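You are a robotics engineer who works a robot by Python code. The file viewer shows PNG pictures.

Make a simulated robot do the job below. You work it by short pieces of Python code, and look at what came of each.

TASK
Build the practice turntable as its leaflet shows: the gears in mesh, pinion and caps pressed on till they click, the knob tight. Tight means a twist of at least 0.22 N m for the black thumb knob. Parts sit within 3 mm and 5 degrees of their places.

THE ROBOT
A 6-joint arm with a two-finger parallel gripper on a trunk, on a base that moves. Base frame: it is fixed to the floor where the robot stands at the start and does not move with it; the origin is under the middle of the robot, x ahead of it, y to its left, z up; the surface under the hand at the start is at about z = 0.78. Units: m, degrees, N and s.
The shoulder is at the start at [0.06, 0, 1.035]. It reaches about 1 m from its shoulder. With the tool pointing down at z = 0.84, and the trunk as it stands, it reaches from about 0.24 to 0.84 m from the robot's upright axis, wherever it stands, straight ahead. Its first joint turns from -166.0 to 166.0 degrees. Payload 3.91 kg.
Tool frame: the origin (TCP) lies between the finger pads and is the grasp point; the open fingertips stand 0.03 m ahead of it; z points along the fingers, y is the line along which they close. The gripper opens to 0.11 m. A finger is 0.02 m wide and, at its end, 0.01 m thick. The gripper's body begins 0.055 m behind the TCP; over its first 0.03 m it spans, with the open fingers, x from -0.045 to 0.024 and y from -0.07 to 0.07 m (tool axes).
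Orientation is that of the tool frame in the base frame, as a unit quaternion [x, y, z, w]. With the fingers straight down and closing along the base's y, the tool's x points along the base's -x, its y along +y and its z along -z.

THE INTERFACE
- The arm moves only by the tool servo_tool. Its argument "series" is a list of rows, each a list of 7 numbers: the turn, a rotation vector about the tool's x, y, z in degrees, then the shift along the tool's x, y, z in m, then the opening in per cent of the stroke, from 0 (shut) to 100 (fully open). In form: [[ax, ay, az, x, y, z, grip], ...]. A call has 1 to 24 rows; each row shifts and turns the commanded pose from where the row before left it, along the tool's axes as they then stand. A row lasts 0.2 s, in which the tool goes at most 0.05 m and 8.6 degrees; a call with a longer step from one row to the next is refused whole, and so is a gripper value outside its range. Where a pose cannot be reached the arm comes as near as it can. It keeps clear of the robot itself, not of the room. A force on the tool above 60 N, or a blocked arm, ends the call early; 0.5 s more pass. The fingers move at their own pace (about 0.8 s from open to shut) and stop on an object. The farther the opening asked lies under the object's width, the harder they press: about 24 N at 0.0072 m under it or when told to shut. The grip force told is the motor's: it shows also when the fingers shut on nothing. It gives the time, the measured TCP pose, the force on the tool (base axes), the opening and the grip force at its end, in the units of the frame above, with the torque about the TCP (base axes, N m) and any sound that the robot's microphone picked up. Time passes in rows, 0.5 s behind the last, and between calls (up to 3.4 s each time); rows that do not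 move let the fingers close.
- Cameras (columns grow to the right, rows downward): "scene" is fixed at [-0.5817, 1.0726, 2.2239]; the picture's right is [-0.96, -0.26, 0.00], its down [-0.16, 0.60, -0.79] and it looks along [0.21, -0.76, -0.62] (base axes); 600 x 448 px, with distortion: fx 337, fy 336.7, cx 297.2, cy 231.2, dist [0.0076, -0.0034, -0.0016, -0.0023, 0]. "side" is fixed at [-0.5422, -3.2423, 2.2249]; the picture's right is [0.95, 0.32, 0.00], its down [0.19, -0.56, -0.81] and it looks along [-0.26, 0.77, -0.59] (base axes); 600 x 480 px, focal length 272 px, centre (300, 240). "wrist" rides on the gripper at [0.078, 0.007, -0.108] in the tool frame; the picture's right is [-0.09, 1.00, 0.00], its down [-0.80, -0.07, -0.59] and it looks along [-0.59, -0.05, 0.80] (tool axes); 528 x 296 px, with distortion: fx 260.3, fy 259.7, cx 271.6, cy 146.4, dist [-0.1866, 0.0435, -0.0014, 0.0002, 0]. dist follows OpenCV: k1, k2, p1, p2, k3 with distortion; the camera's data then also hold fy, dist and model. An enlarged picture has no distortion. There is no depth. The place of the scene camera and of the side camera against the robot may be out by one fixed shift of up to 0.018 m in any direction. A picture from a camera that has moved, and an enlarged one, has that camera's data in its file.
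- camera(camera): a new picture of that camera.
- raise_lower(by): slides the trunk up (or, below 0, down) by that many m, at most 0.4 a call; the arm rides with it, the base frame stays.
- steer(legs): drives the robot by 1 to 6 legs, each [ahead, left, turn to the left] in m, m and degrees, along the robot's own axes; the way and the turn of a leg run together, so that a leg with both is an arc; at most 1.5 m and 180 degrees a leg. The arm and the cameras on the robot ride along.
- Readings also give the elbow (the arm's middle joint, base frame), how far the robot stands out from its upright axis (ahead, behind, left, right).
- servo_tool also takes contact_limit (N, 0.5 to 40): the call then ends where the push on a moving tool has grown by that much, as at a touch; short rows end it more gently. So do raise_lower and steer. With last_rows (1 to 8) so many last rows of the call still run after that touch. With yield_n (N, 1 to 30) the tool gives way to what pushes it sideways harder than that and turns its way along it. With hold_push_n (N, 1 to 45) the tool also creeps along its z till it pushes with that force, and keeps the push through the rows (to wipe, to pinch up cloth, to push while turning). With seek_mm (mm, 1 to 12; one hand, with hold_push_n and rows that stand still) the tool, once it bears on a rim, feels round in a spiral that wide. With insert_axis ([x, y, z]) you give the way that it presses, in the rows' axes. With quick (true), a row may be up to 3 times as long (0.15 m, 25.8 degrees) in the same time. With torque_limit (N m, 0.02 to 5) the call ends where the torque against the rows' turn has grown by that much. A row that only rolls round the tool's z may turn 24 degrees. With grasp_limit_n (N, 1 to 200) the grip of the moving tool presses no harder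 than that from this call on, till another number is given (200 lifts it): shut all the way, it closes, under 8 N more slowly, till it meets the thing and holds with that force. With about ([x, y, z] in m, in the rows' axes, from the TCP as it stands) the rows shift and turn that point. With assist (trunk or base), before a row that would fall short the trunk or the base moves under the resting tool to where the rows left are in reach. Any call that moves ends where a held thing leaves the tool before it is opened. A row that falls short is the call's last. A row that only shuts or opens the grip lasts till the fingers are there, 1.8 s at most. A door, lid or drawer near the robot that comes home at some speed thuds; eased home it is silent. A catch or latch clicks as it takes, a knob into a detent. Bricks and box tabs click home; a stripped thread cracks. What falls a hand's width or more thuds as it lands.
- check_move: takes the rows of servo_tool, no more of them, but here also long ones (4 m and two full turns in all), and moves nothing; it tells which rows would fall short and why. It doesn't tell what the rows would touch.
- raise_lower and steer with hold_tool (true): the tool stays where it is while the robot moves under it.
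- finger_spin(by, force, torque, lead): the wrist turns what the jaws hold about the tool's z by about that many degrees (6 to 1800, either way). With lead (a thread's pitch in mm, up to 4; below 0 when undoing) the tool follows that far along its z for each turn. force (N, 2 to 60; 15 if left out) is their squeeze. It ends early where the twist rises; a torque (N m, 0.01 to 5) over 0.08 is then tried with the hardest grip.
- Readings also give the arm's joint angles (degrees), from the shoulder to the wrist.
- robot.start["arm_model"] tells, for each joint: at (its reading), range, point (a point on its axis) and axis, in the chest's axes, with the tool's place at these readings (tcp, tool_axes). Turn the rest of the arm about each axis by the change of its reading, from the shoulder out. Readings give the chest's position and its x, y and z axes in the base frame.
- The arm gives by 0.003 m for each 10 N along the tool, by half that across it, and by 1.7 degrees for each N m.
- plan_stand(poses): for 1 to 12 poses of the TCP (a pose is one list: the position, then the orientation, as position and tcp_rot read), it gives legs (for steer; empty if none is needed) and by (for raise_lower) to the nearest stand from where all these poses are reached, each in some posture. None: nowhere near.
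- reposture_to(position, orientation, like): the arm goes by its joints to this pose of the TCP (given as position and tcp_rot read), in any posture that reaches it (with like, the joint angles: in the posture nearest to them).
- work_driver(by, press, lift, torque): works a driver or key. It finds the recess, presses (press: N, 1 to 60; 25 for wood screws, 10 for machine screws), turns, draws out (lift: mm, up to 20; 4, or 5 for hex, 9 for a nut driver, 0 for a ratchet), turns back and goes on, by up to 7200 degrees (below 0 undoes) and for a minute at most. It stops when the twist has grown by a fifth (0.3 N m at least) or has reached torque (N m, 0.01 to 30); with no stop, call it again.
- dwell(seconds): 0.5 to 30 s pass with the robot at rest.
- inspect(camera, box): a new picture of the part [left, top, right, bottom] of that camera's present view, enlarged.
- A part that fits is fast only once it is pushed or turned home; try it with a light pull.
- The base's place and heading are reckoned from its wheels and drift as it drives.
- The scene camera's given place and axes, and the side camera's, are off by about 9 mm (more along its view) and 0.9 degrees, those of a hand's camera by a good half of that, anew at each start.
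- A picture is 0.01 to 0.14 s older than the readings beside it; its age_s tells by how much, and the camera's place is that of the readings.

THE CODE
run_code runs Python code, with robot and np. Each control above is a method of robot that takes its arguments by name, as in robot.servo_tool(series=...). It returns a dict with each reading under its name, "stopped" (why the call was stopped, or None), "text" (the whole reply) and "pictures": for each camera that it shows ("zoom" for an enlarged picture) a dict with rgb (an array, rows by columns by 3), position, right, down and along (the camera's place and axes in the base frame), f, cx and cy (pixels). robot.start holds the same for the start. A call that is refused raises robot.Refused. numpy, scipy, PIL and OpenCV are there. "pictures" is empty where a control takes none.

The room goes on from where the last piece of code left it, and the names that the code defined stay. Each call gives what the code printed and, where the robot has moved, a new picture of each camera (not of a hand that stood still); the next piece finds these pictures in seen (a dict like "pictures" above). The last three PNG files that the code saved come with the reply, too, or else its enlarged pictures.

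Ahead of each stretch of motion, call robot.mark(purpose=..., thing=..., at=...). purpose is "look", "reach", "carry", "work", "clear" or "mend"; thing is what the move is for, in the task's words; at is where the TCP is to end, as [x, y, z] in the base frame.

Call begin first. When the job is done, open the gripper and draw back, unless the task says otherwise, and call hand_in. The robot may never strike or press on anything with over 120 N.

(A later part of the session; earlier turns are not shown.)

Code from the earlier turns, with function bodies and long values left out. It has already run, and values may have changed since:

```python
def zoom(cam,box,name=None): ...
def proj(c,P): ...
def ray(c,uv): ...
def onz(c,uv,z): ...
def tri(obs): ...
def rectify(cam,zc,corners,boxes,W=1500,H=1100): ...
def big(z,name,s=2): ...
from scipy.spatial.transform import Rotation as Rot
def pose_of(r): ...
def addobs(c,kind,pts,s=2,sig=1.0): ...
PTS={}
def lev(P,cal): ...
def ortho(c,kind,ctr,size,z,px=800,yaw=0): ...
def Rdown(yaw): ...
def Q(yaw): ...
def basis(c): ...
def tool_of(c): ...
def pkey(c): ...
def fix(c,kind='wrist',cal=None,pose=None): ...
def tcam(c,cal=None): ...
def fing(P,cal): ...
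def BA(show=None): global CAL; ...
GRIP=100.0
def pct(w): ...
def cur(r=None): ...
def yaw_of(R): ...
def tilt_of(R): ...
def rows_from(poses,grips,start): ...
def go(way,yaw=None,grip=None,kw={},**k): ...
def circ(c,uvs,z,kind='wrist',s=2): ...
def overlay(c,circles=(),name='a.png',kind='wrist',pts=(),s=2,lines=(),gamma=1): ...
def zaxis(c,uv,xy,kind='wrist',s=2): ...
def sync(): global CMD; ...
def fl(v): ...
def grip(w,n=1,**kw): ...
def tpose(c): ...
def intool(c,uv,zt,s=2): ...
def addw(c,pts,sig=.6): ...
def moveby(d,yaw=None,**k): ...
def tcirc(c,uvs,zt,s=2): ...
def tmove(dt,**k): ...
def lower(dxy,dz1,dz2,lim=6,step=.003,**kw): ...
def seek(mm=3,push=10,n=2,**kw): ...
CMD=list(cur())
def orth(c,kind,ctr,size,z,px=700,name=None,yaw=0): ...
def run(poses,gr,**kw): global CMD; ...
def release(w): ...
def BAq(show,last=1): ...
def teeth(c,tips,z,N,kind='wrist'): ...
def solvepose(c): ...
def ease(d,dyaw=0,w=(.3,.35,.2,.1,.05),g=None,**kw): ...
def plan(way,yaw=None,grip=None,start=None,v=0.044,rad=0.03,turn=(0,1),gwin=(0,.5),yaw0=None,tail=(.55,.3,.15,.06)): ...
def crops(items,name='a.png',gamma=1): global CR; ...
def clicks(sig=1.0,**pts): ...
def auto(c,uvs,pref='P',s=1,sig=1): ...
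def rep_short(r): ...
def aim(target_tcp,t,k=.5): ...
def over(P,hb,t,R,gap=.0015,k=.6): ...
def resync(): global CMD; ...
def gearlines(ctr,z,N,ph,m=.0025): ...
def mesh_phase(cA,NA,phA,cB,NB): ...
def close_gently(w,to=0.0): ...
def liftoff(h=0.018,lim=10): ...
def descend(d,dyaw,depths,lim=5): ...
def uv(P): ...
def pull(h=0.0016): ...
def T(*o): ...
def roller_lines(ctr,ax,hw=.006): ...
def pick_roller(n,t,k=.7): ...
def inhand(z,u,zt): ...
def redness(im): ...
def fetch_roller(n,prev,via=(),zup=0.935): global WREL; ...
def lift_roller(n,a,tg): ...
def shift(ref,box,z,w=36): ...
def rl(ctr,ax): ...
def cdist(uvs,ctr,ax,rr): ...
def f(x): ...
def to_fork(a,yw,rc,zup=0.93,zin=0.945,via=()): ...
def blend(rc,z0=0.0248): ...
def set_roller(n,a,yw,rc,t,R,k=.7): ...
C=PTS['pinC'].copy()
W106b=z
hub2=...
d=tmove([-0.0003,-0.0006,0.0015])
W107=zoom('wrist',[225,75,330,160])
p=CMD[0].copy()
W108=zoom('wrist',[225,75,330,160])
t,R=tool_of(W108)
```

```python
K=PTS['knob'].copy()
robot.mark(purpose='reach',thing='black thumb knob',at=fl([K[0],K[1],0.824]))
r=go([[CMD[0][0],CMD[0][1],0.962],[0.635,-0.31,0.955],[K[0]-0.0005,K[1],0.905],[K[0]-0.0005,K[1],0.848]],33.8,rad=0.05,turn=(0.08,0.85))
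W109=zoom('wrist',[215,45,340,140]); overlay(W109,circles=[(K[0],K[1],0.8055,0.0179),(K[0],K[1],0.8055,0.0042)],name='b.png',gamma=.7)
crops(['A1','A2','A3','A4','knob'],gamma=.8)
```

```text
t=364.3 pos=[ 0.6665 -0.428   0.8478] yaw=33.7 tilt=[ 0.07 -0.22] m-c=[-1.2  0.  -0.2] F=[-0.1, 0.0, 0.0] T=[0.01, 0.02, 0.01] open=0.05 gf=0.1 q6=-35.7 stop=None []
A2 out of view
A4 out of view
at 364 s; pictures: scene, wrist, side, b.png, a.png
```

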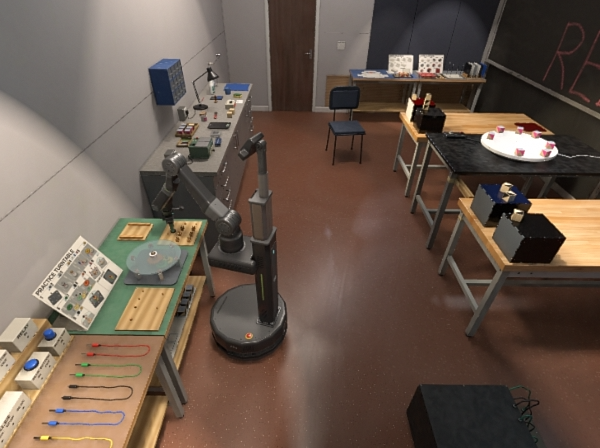

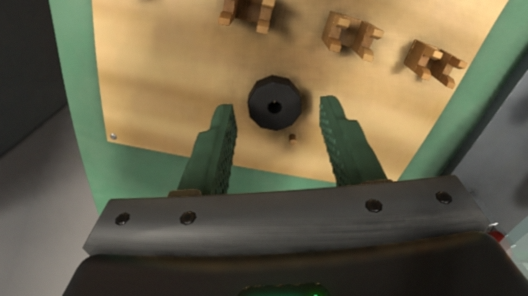

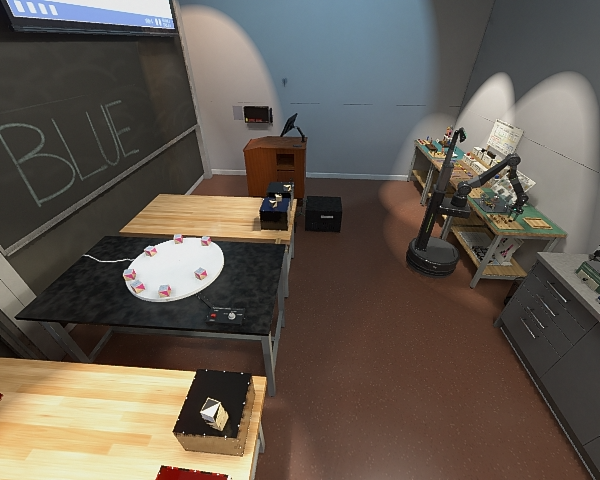

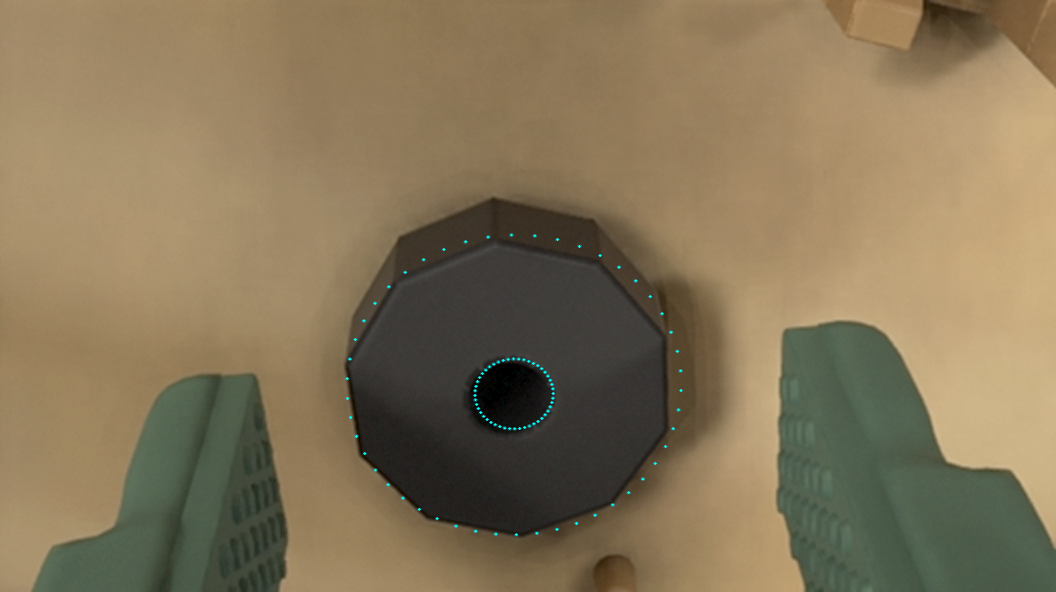

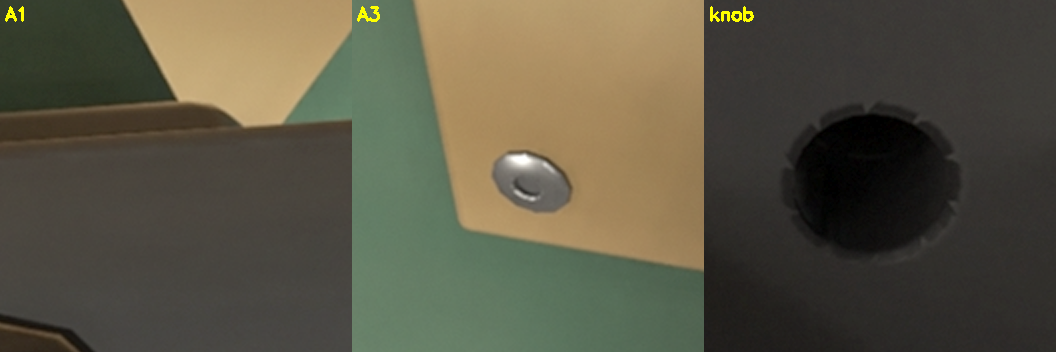

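```python
t,R=clicks(A3=(531,182),knob=(872,183))
cs=[(497,240),(600,260),(667,336),(669,432),(612,503),(521,535),(427,517),(360,456),(346,364),(395,282)]
for zt in (t[2]-0.8055,):
    c,rr,e=tcirc(W109,cs,zt); P=intool(W109,cs,zt)*1e3
    print(zt,c,rr,e,np.round((np.degrees(np.arctan2(P[:,1]-c[1],P[:,0]-c[0]))+18)%36-18,1))
print(R.T@(K-t))
```

```text
true [ 0.6658 -0.4278  0.8483] yaw 33.75 tilt [ 0.0148 -0.2382] true-cmd [-1.9  0.2  0.3] corr [-0.8  0.1  0.4]
0.042796195256743164 [-1.81 -1.32] 17.88 [-0.11  0.09  0.01  0.1  -0.08 -0.1  -0.02  0.17  0.01 -0.08] [ 0.4 -0.7 -0.1  1.3  0.4  0.7  0.6 -0.6 -0.1 -0.9]
[-0.002  -0.0014  0.0429]
at 364 s; pictures: none, as the robot has not moved
```

```python
d=tmove([-0.0015,-0.0014,0]); d[2]=0.8245-t[2]
p=CMD[0].copy()
ks=np.array([.2,.5,.78,.93,1.0])
r=run([(p+np.array([*(d[:2]*min(1,1.6*k)),d[2]*k]),CMD[1]) for k in ks],[pct(0.044)]*5)
W110=zoom('wrist',[215,85,340,180]); big(W110,'a.png'); t,R=tool_of(W110); print(t,R.T@(K-t))
crops(['A3','knob'],name='b.png',gamma=.8)
```

```text
t=365.6 pos=[ 0.6684 -0.4277  0.8246] yaw=34.2 tilt=[-0.19 -0.18] m-c=[-1.3  0.7  0.4] F=[-0.1, 0.6, -0.1] T=[0.0, -0.01, 0.03] open=0.0439 gf=0.1 q6=-36.2 stop=None []
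[ 0.6686 -0.4274  0.8241] [ 0.0006 -0.0003  0.0187]
at 366 s; pictures: scene, wrist, side, a.png, b.png
```

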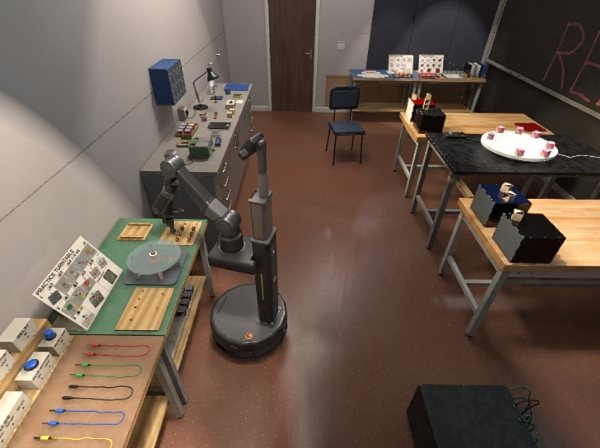

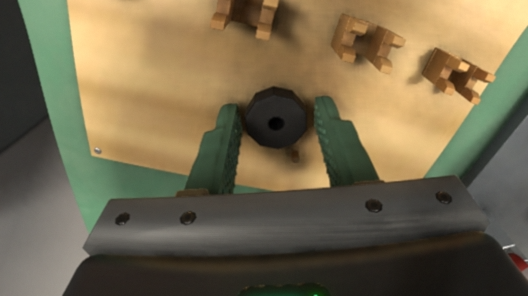

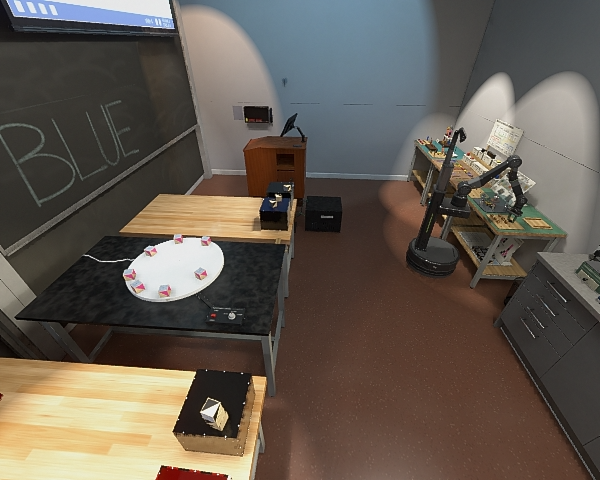

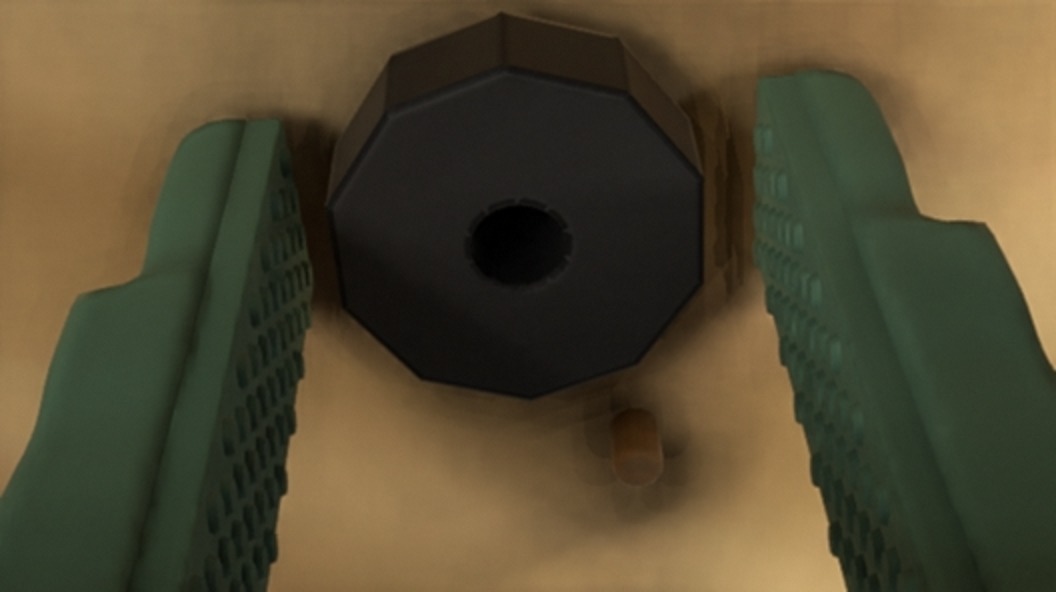

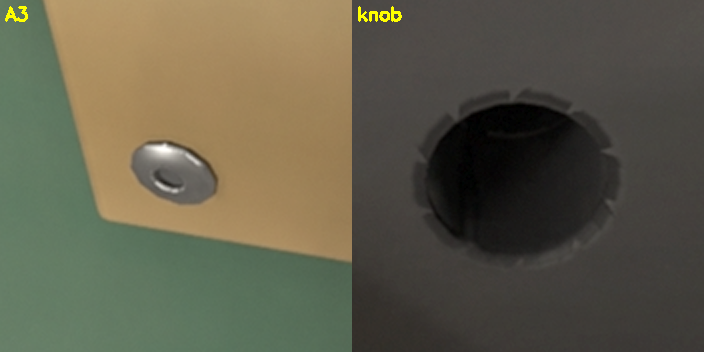

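```python
t,R=clicks(A3=(174,173),knob=(517,179))
cs=[(506,66),(629,92),(704,176),(704,285),(637,363),(531,399),(421,379),(343,308),(329,207),(386,111)]
for zt in (0.018,t[2]-0.8055,0.020):
    c,rr,e=tcirc(W110,cs,zt); P=intool(W110,cs,zt)*1e3
    print(zt,c,rr,e,np.round((np.degrees(np.arctan2(P[:,1]-c[1],P[:,0]-c[0]))+18)%36-18,1))
print(R.T@(K-t))
```

```text
true [ 0.668  -0.4271  0.8245] yaw 34.21 tilt [-0.1451 -0.2167] true-cmd [-1.7  1.3  0.3] corr [-0.6  0.4  0.4]
0.018 [ 1.03 -0.76] 17.81 [-0.04  0.04  0.01  0.06 -0.11 -0.03  0.08  0.09 -0.17  0.07] [ 0.9  0.4 -0.1  1.7  0.5  0.8  0.8  0.5  0.4  0.4]
0.018964900215341474 [ 0.44 -0.78] 17.95 [-0.04  0.04  0.01  0.06 -0.11 -0.03  0.08  0.09 -0.17  0.07] [ 0.9  0.4 -0.1  1.7  0.5  0.8  0.8  0.5  0.4  0.4]
0.02 [-0.19 -0.81] 18.1 [-0.04  0.04  0.01  0.06 -0.11 -0.03  0.09  0.09 -0.17  0.07] [ 0.9  0.4 -0.1  1.7  0.5  0.8  0.8  0.5  0.4  0.4]
[ 0.0004 -0.0009  0.0191]
at 366 s; pictures: none, as the robot has not moved
```

```python
p=CMD[0]+tmove([0.0002,-0.0006,0])
ws=[0.037,0.0335,0.030,0.022,0.022]
r=run([(p,CMD[1])]*5,[pct(x) for x in ws])
if 0.030<r['opening']<0.036 and r['grip_force']>15:
    robot.mark(purpose='carry',thing='black thumb knob',at=fl([C[0],C[1],0.94]))
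    r=liftoff(0.014,8)
W111=zoom('wrist',[215,85,340,180]); overlay(W111,name='a.png',gamma=.7); t,R=tool_of(W111); print(t)
```

```text
t=367.6 pos=[ 0.6694 -0.429   0.8227] yaw=33.8 tilt=[0.11 0.03] m-c=[-0.5 -0.  -1.5] F=[-0.2, 0.2, -1.4] T=[0.01, 0.03, -0.01] open=0.0346 gf=23.2 q6=-36.3 stop=None ['mean force: [-0.2, -0.19, 0.01]']
t=369.1 pos=[ 0.6702 -0.4289  0.8386] yaw=33.8 tilt=[0. 0.] m-c=[0.3 0.1 0.4] F=[0.1, 0.5, -1.0] T=[0.02, 0.01, 0.0] open=0.0346 gf=23.4 q6=-36.4 stop=None []
[ 0.6682 -0.4288  0.8386]
at 369 s; pictures: scene, wrist, side, a.png
```

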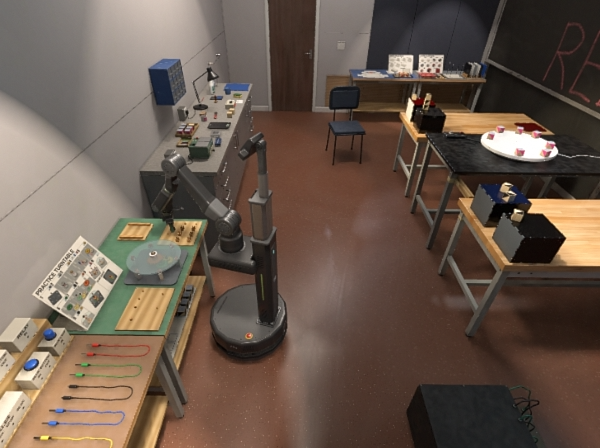

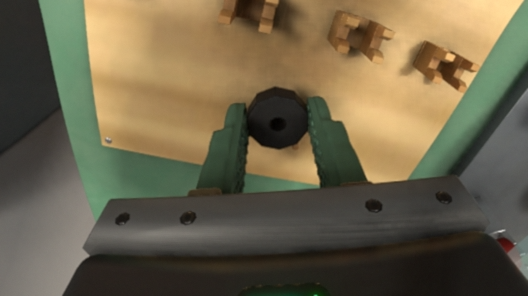

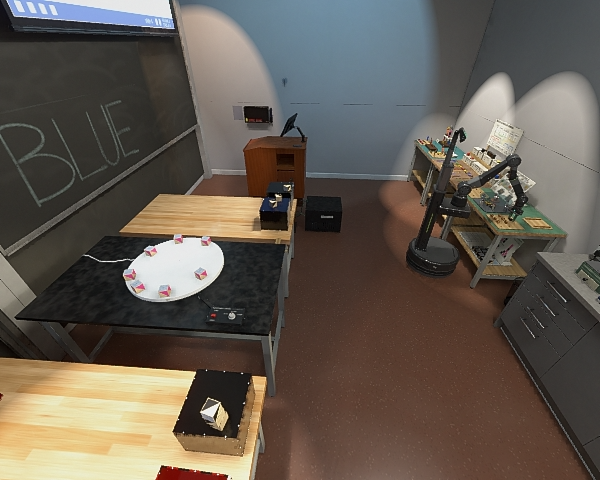

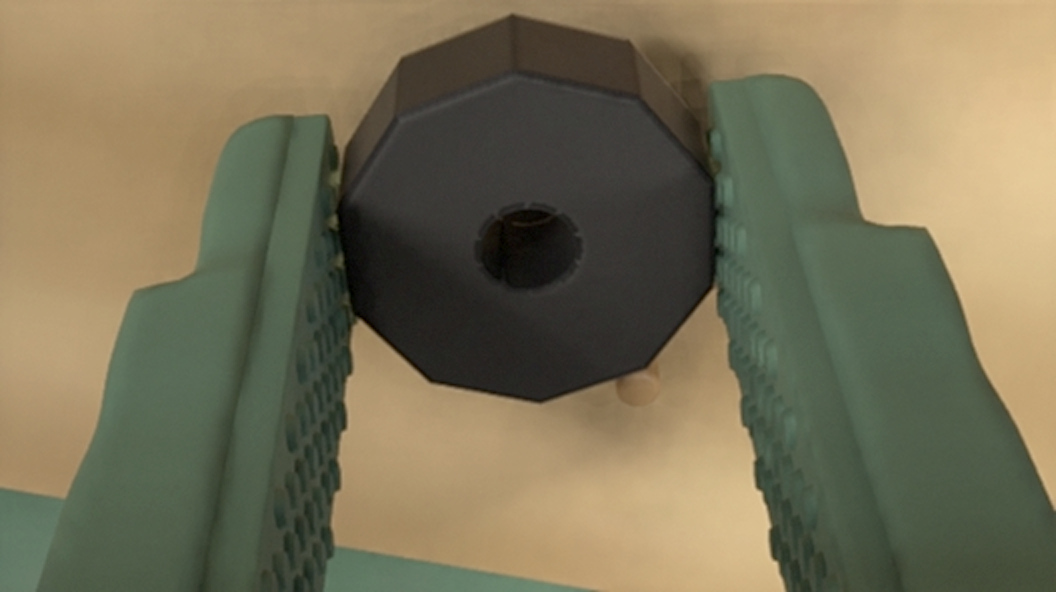

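```python
cs=[(515,69),(641,95),(714,179),(714,289),(646,368),(540,403),(431,382),(354,312),(339,211),(396,114)]
print(tcirc(W111,cs,0.0187))
hbK=np.array([0.0002,0.0,0.036])
tgt=np.array([C[0],C[1],0.9515])
robot.mark(purpose='carry',thing='black thumb knob',at=fl([C[0],C[1],0.94]))
r=go([[CMD[0][0],CMD[0][1],0.905],[0.632,-0.30,0.972],[tgt[0],tgt[1],0.975],tgt],140,rad=0.05,turn=(0.04,0.93))
W112=zoom('wrist',[205,45,350,127]); t,R=tool_of(W112); print(t)
overlay(W112,circles=[(C[0],C[1],0.894,0.014),(C[0],C[1],0.890,0.021)],name='b.png')
crops(['A1','A2','B1','B2','B3','B4','shaft'])
```

```text
(array([0.16, 0.16]), np.float64(17.98), array([-0.02,  0.07, -0.09,  0.02, -0.03,  0.04,  0.03,  0.02, -0.16,  0.12]))
t=373.8 pos=[ 0.5803 -0.1105  0.9486] yaw=140.0 tilt=[ 0.14 -0.29] m-c=[-0.3  0.  -2.9] F=[-0.9, 0.5, 0.8] T=[-0.01, -0.01, 0.0] open=0.0346 gf=23.1 q6=-100.4 stop=None []
[ 0.5797 -0.1095  0.9492]
A1 out of view
A2 out of view
at 374 s; pictures: scene, wrist, side, b.png, a.png
```

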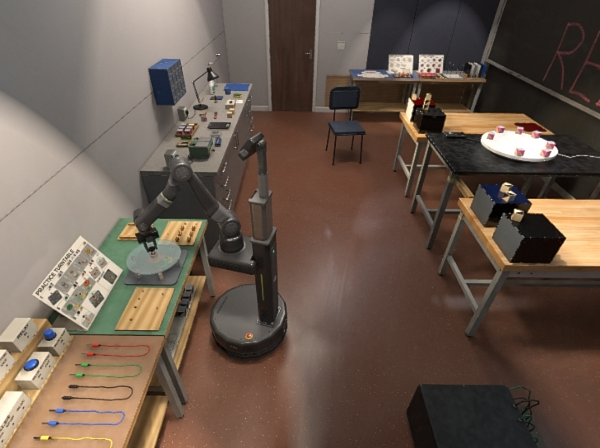

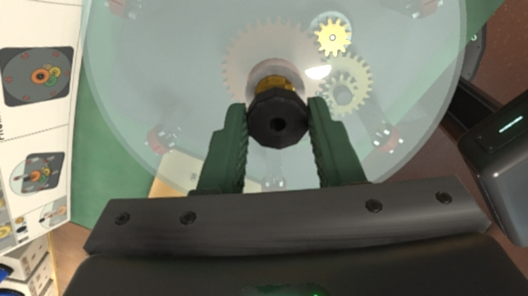

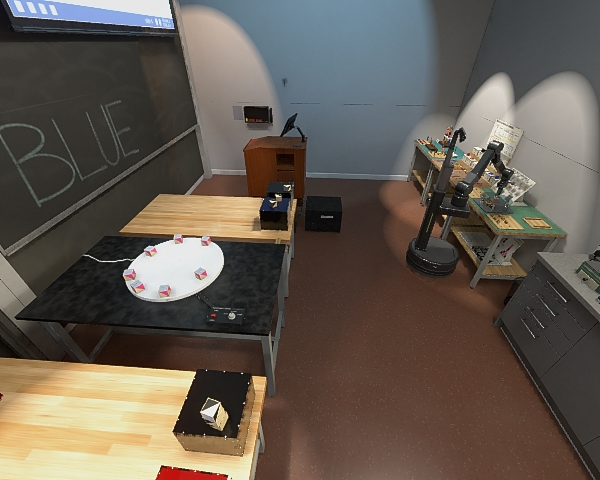

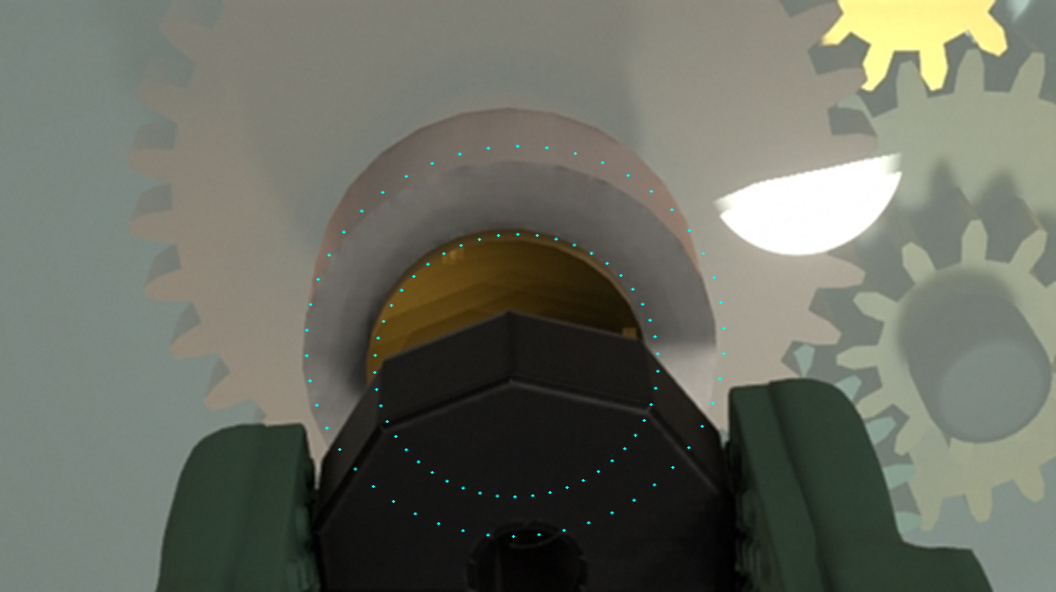

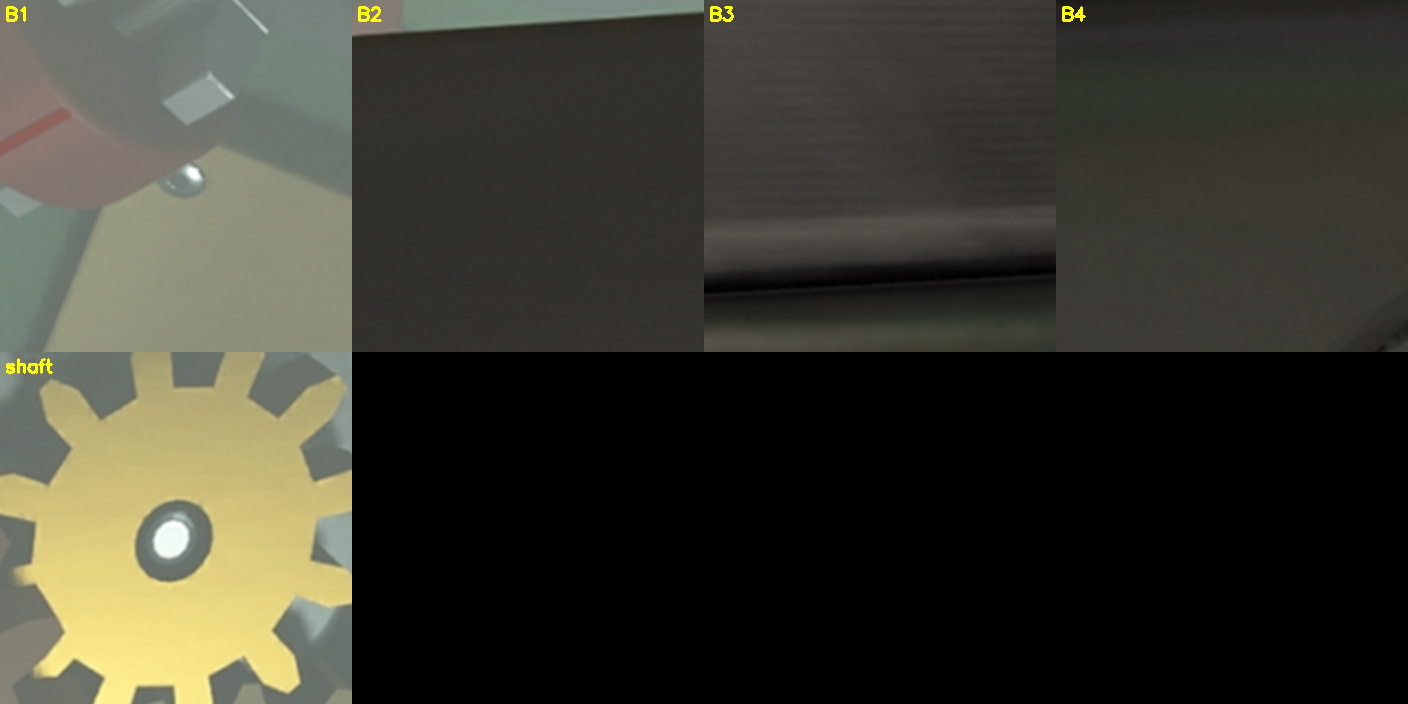

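```python
t,R=clicks(B1=(183,179),shaft=(172,539))
print('C in tool',R.T@(C-t))
W112b=zoom('wrist',[232,52,320,102]); overlay(W112b,name='a.png',gamma=.8)
# hub and washer against the post, from the picture taken after the release
hub=[(305,240),(320,168),(345,125),(398,72),(455,44),(520,29),(582,33),(642,53),(694,86),(745,153),(762,206),(760,260),(727,340),(680,391),(602,428),(520,437),(440,423),(371,379),(325,318)]
print(circ(W108,hub,0.890)[:2])
print(circ(W108,[(501,345),(538,314),(575,344),(538,376),(512,323),(564,322),(564,366),(512,367)],0.9067)[:2])
```

```text
true [ 0.5803 -0.1102  0.95  ] yaw 140.09 tilt [ 0.2183 -0.3182] true-cmd [-0.3  0.3 -1.5] corr [ 0.6 -0.7  0.7]
C in tool [ 0.0001 -0.0001  0.0433]
(array([ 0.5805, -0.1105]), np.float64(0.02095583951988463))
(array([ 0.5806, -0.1106]), np.float64(0.0030811218589425608))
at 374 s; pictures: a.png
```

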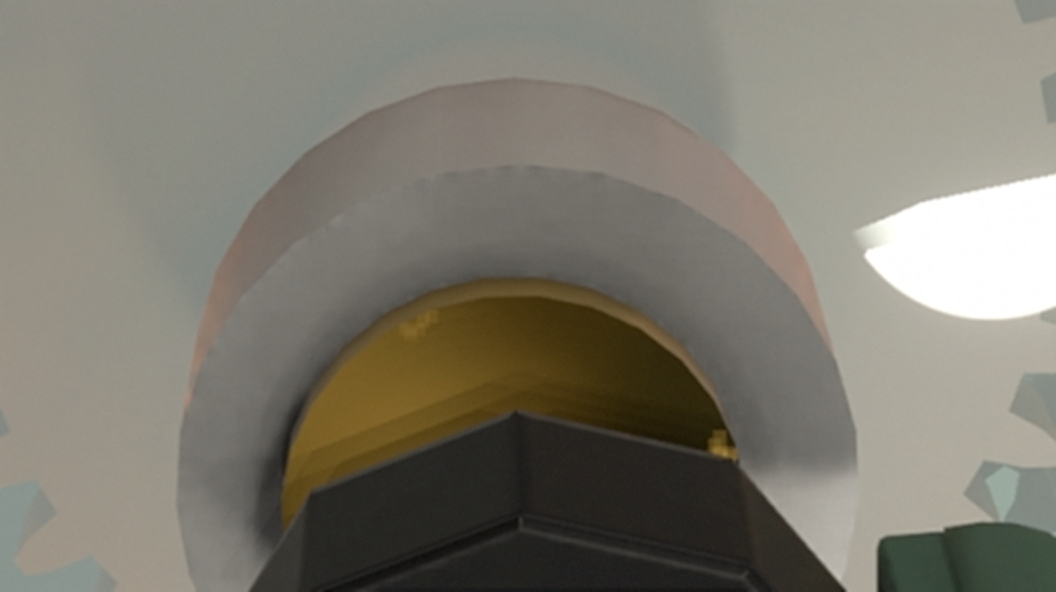

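```python
hub=[(193,580),(178,500),(183,420),(206,352),(246,292),(296,243),(360,203),(436,175),(520,165),(602,173),(680,199),(746,243),(798,298),(836,360),(856,432),(857,505)]
for zt in (0.059,0.060,0.061): print(zt,tcirc(W112b,hub,zt))
print(circ(W112b,hub,0.890)[:2], R.T@(np.array([C[0],C[1],0.890])-t))
```

```text
0.059 (array([-0.08, -0.59]), np.float64(20.87), array([-0.02, -0.06,  0.05,  0.09,  0.02, -0.01, -0.06, -0.03, -0.04,  0.  ,  0.07, -0.01, -0.04,  0.06,  0.02, -0.04]))
0.06 (array([-0.54, -0.61]), np.float64(20.99), array([-0.02, -0.06,  0.05,  0.1 ,  0.02, -0.01, -0.06, -0.03, -0.04,  0.  ,  0.07, -0.01, -0.04,  0.06,  0.02, -0.04]))
0.061 (array([-1.01, -0.63]), np.float64(21.12), array([-0.02, -0.06,  0.05,  0.1 ,  0.02, -0.01, -0.06, -0.03, -0.04,  0.  ,  0.07, -0.01, -0.04,  0.06,  0.02, -0.04]))
(array([ 0.5805, -0.1097]), np.float64(0.020995008742133756)) [ 0.     -0.0001  0.06  ]
at 374 s; pictures: none, as the robot has not moved
```

```python
d=tmove([-0.0004,-0.0005,0]); d[2]=-0.006
r=descend(d,0,[0.0015,0.003,0.0045,0.006,0.008,0.010,0.012,0.014],lim=5)
print(r['text'])
W113=zoom('wrist',[205,55,350,160]); t,R=tool_of(W113); print(t)
overlay(W113,name='a.png',gamma=.7)
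```

```text
t=376.3 pos=[ 0.5804 -0.11    0.9361] yaw=139.9 tilt=[ 0.24 -0.33] m-c=[-0.2 -0.1  0. ] F=[1.0, -1.9, -1.1] T=[-0.06, -0.03, 0.0] open=0.0346 gf=23.1 q6=-100.0 stop=stopped in row 10: the force on the tool changed by as much as was asked; the commanded pose now lies on the row's line, as far along as the tool got []
time_s: 376.3
position: [0.5804, -0.11, 0.9361]
tcp_rot: [0.939, -0.343, 0.003, 0.002]
force: [1.0, -1.9, -1.1]
wrist_torque: [-0.06, -0.03, 0.0]
opening: 0.0346
grip_force: 23.1
joint angles: [-39.4, 35.2, 0.0, 96.3, -0.5, 48.5, -100.0]
elbow: [0.3572, -0.2106, 1.4162]
joints allow a turn about the tool's z of: [270.0, -70.0]
trunk travel left (down, up): [-0.45, 0.09]
robot x, y, heading: [0.1328, -0.3414, -0.1]
stands out: [0.526, 0.28, 0.341, 0.28]
chest position: [0.1351, -0.341, 1.034]
chest axes: [[1.0, 0.0019, -0.0009], [-0.0019, 1.0, -0.0007], [0.0009, 0.0007, 1.0]]
stops so far: 1, the hardest at 77 N
stopped in row 10: the force on the tool changed by as much as was asked; the commanded pose now lies on the row's line, as far along as the tool got
[ 0.5795 -0.1098  0.9346]
at 376 s; pictures: scene, wrist, side, a.png
```

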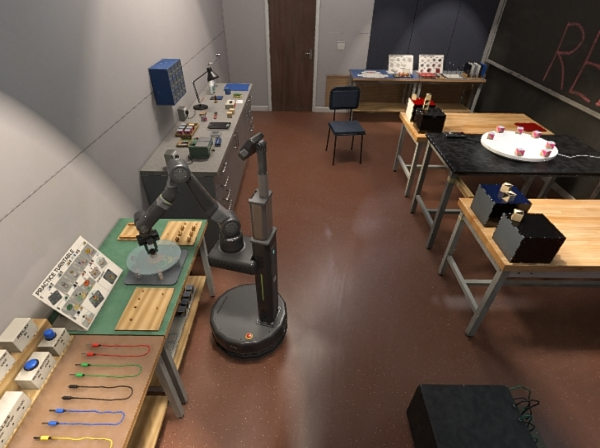

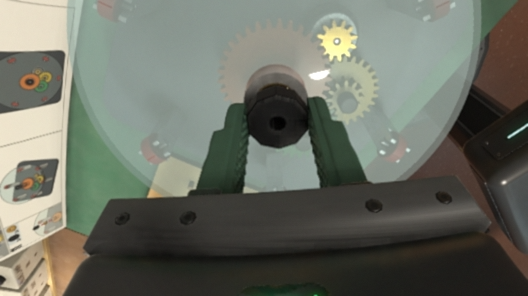

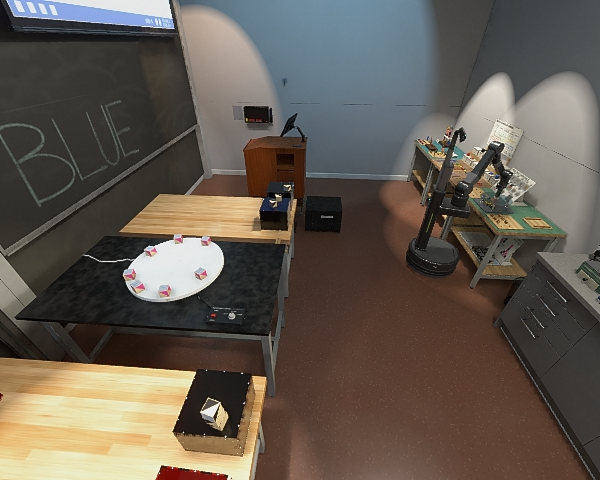

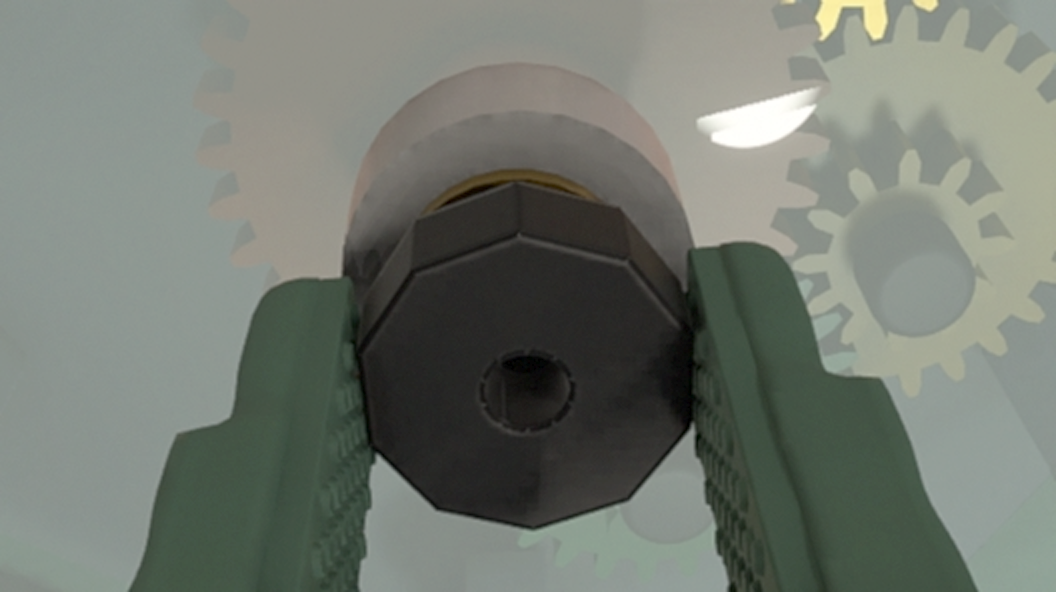

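```python
robot.mark(purpose='work',thing='black thumb knob',at=fl([C[0],C[1],0.930]))
steps=[0,6,14]+[20]*11+[14,6,0]
print(sum(steps))
r=robot.servo_tool(series=[[0,0,s,0,0,0,GRIP] for s in steps],hold_push_n=4,torque_limit=0.2)
LAST=r; print(r['text'])
W114=zoom('wrist',[205,55,350,160]); t,R=tool_of(W114); print(t,yaw_of(R))
overlay(W114,name='a.png',gamma=.7)
```

```text
260
time_s: 380.0
position: [0.5812, -0.1108, 0.9328]
tcp_rot: [0.864, 0.503, -0.003, 0.004]
force: [1.9, -7.3, 2.0]
wrist_torque: [-0.08, -0.05, 0.03]
opening: 0.034
grip_force: 21.9
joint angles: [-39.2, 35.5, 0.0, 96.1, -0.5, 48.7, 159.3]
elbow: [0.355, -0.211, 1.4142]
joints allow a turn about the tool's z of: [10.0, -330.0]
trunk travel left (down, up): [-0.45, 0.09]
robot x, y, heading: [0.1328, -0.3414, -0.1]
stands out: [0.515, 0.28, 0.34, 0.28]
chest position: [0.1337, -0.342, 1.0354]
chest axes: [[1.0, 0.0018, -0.0009], [-0.0018, 1.0, -0.0001], [0.0009, 0.0001, 1.0]]
stops so far: 1, the hardest at 77 N
[ 0.5802 -0.1107  0.9334] -119.47116926109821
at 380 s; pictures: scene, wrist, side, a.png
```

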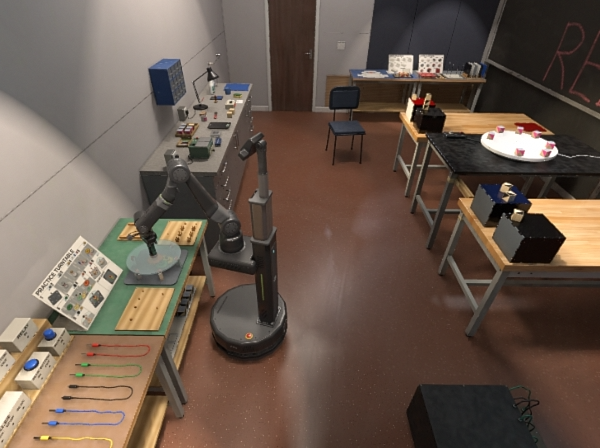

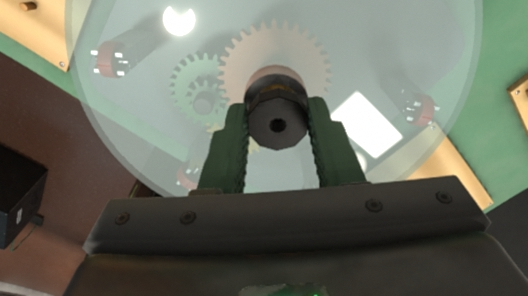

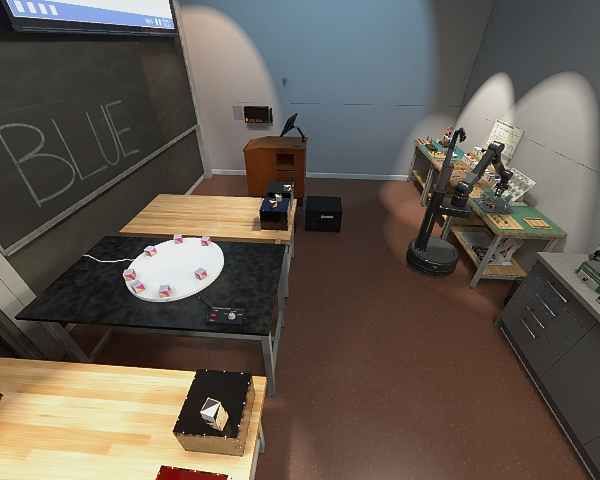

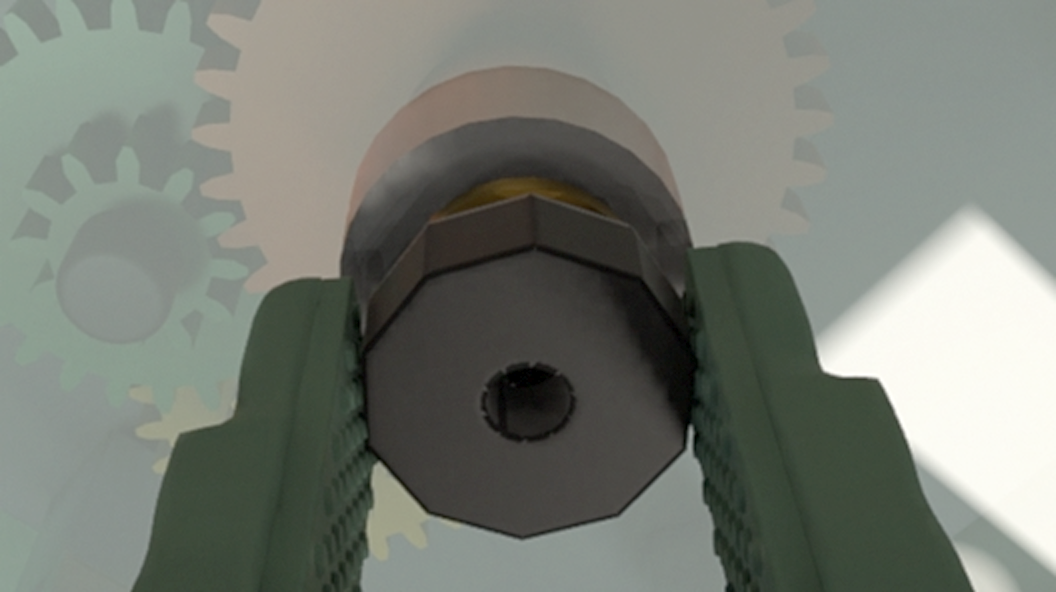

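```python
W114a=zoom('wrist',[230,58,325,112]); overlay(W114a,name='a.png',gamma=.7)
W114b=zoom('wrist',[228,96,330,153]); overlay(W114b,name='b.png',gamma=.7)
W113a=W113
cs=[(520,233),(630,258),(692,333),(692,425),(629,499),(534,528),(436,509),(372,444),(361,353),(412,269)]
print(tcirc(W113,cs,0.0187))
```

```text
(array([0.76, 0.16]), np.float64(17.81), array([-0.1 ,  0.06, -0.08,  0.03,  0.  , -0.06,  0.2 , -0.12, -0.2 ,  0.26]))
at 380 s; pictures: a.png, b.png
```

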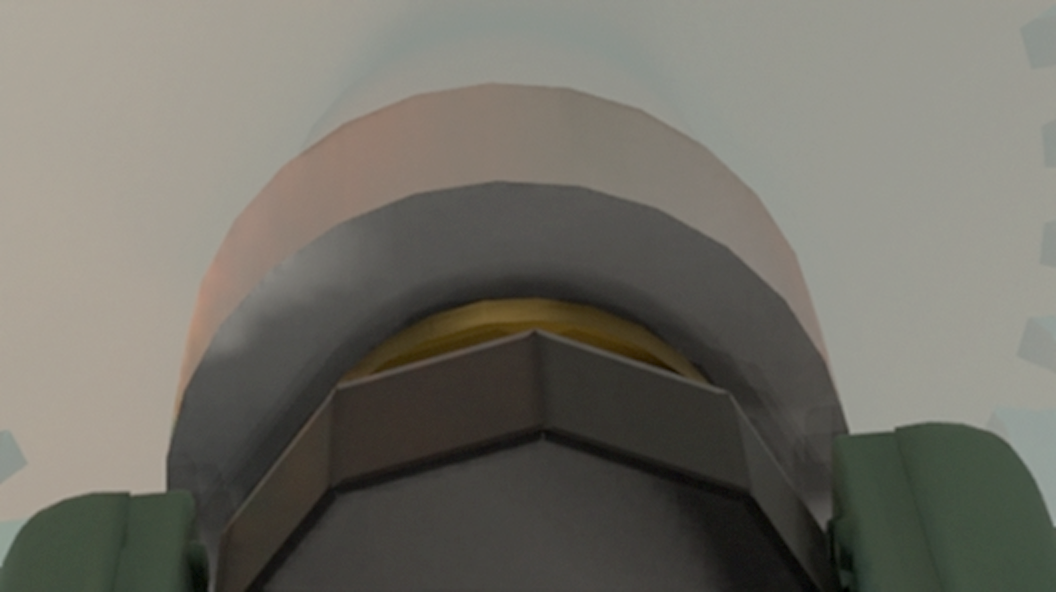

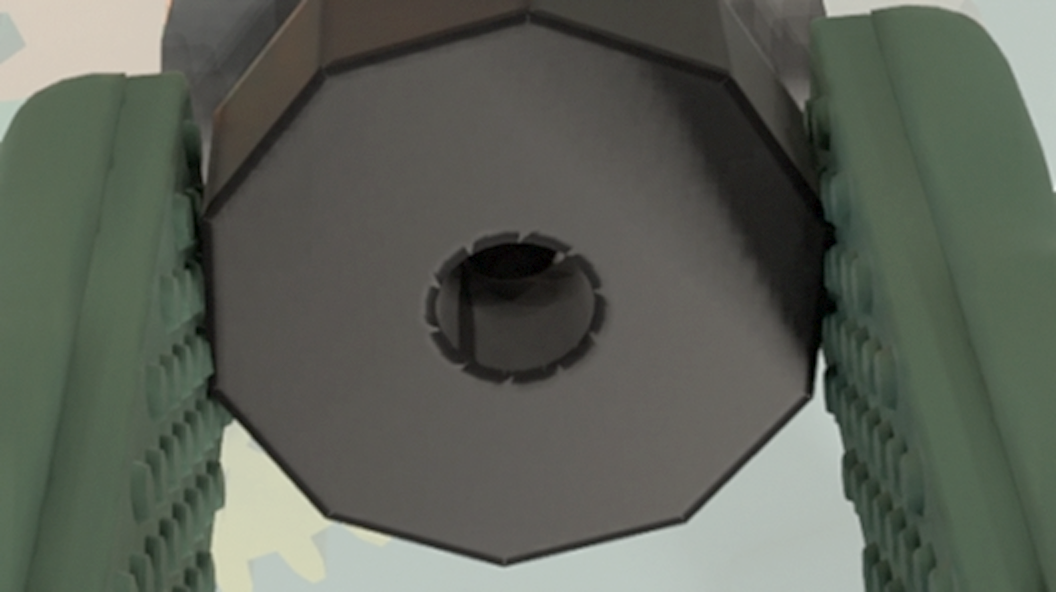

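```python
from scipy.optimize import least_squares
def knobfit(z,cs,idx=None,Rk=0.01795):
    tc=tcam(z); cs=np.array(cs,float); idx=np.arange(10) if idx is None else np.array(idx)
    def model(x):
        a=np.radians(x[5]+36*idx); P=np.c_[Rk*np.cos(a),Rk*np.sin(a),0*a]
        return P@Rot.from_rotvec([x[3],x[4],0],degrees=True).as_matrix().T+x[:3]*1e-3
    P0=intool(z,cs[:1],0.0187)[0]; a0=np.degrees(np.arctan2(P0[1],P0[0]))-36*idx[0]
    s=least_squares(lambda x:(proj(tc,model(x))*2-cs).ravel(),[0,0,18.7,0,0,a0])
    return np.round(s.x,2),np.round(np.sqrt(np.mean(s.fun**2)),2)
print('lifted',knobfit(W111,[(515,69),(641,95),(714,179),(714,289),(646,368),(540,403),(431,382),(354,312),(339,211),(396,114)]))
print('set',knobfit(W113,cs))
c2=[(529,11),(733,72),(836,224),(812,398),(686,522),(504,567),(327,518),(211,392),(202,216),(321,65)]
print('now',knobfit(W114b,c2))
hub=[(167,468),(176,420),(187,387),(222,322),(273,266),(338,225),(415,195),(498,181),(580,185),(660,207),(730,247),(786,298),(828,362),(848,428)]
for zt in (0.0425,0.0435,0.0445): print(zt,tcirc(W114a,hub,zt))
hub=[(343,270),(346,236),(356,203),(376,171),(405,144),(440,124),(478,114),(518,109),(560,114),(600,127),(636,149),(665,180),(683,212),(692,246)]
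for zt in (0.0445,0.0455): print('before',zt,tcirc(W113,hub,zt))
```

```text
lifted (array([ 0.01,  0.08, 18.88,  0.17, -0.64,  0.63]), np.float64(1.28))
set (array([ 0.11,  0.12, 19.88,  0.42, -0.21,  1.89]), np.float64(1.24))
now (array([-0.4 ,  0.1 , 18.29,  0.43,  0.06,  6.52]), np.float64(1.62))
0.0425 (array([ 0.22, -0.37]), np.float64(20.91), array([-0.01, -0.01,  0.  ,  0.07,  0.1 , -0.07, -0.11, -0.06, -0.  ,  0.07,  0.03,  0.05,  0.05, -0.1 ]))
0.0435 (array([-0.29, -0.39]), np.float64(21.05), array([-0.01, -0.01,  0.  ,  0.07,  0.1 , -0.07, -0.11, -0.06, -0.  ,  0.07,  0.03,  0.06,  0.05, -0.1 ]))
0.0445 (array([-0.81, -0.41]), np.float64(21.19), array([-0.01, -0.01,  0.  ,  0.07,  0.1 , -0.07, -0.11, -0.06, -0.  ,  0.07,  0.03,  0.06,  0.05, -0.1 ]))
before 0.0445 (array([ 0.5 , -0.47]), np.float64(20.71), array([-0.22, -0.1 ,  0.12,  0.21,  0.18,  0.12, -0.15, -0.09, -0.16, -0.09, -0.  ,  0.  ,  0.07,  0.09]))
before 0.0455 (array([-0.01, -0.49]), np.float64(20.85), array([-0.22, -0.1 ,  0.12,  0.22,  0.18,  0.12, -0.15, -0.09, -0.16, -0.09, -0.  ,  0.  ,  0.07,  0.09]))
at 380 s; pictures: none, as the robot has not moved
```

```python
t,R=tool_of(W114)
sh=R.T@np.array([0.0002,-0.0008,0.0]); sh[2]=0
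gp=pct(0.045)
rows=[[0,0,0,float(sh[0]),float(sh[1]),0,gp],[0,0,0,0,0,0,gp]]+[[0,0,-s,0,0,0,gp] for s in (10,22,24,24,24,24,24,15,6.5)]
r=robot.servo_tool(series=rows); LAST=r; GRIP=gp; print(r['text'])
W115=zoom('wrist',[205,55,350,160]); t,R=tool_of(W115); print(t,yaw_of(R))
W115a=zoom('wrist',[230,58,325,112]); overlay(W115a,name='a.png',gamma=.7)
W115b=zoom('wrist',[228,96,330,153]); overlay(W115b,name='b.png',gamma=.7)
```

```text
time_s: 384.3
position: [0.5804, -0.1096, 0.9315]
tcp_rot: [-0.452, 0.892, -0.002, -0.001]
force: [0.0, 0.7, -0.8]
wrist_torque: [-0.02, -0.01, 0.01]
opening: 0.0451
grip_force: 0.0
joint angles: [-39.2, 35.6, 0.0, 96.0, -0.2, 48.5, -14.4]
elbow: [0.355, -0.211, 1.4142]
joints allow a turn about the tool's z of: [180.0, -150.0]
trunk travel left (down, up): [-0.45, 0.09]
robot x, y, heading: [0.1328, -0.3414, -0.1]
stands out: [0.507, 0.28, 0.341, 0.28]
chest position: [0.134, -0.3417, 1.0357]
chest axes: [[1.0, 0.0019, -0.0007], [-0.0019, 1.0, -0.0009], [0.0007, 0.0009, 1.0]]
stops so far: 1, the hardest at 77 N
[ 0.5804 -0.1084  0.9328] 53.925471162268614
at 384 s; pictures: scene, wrist, side, a.png, b.png
```

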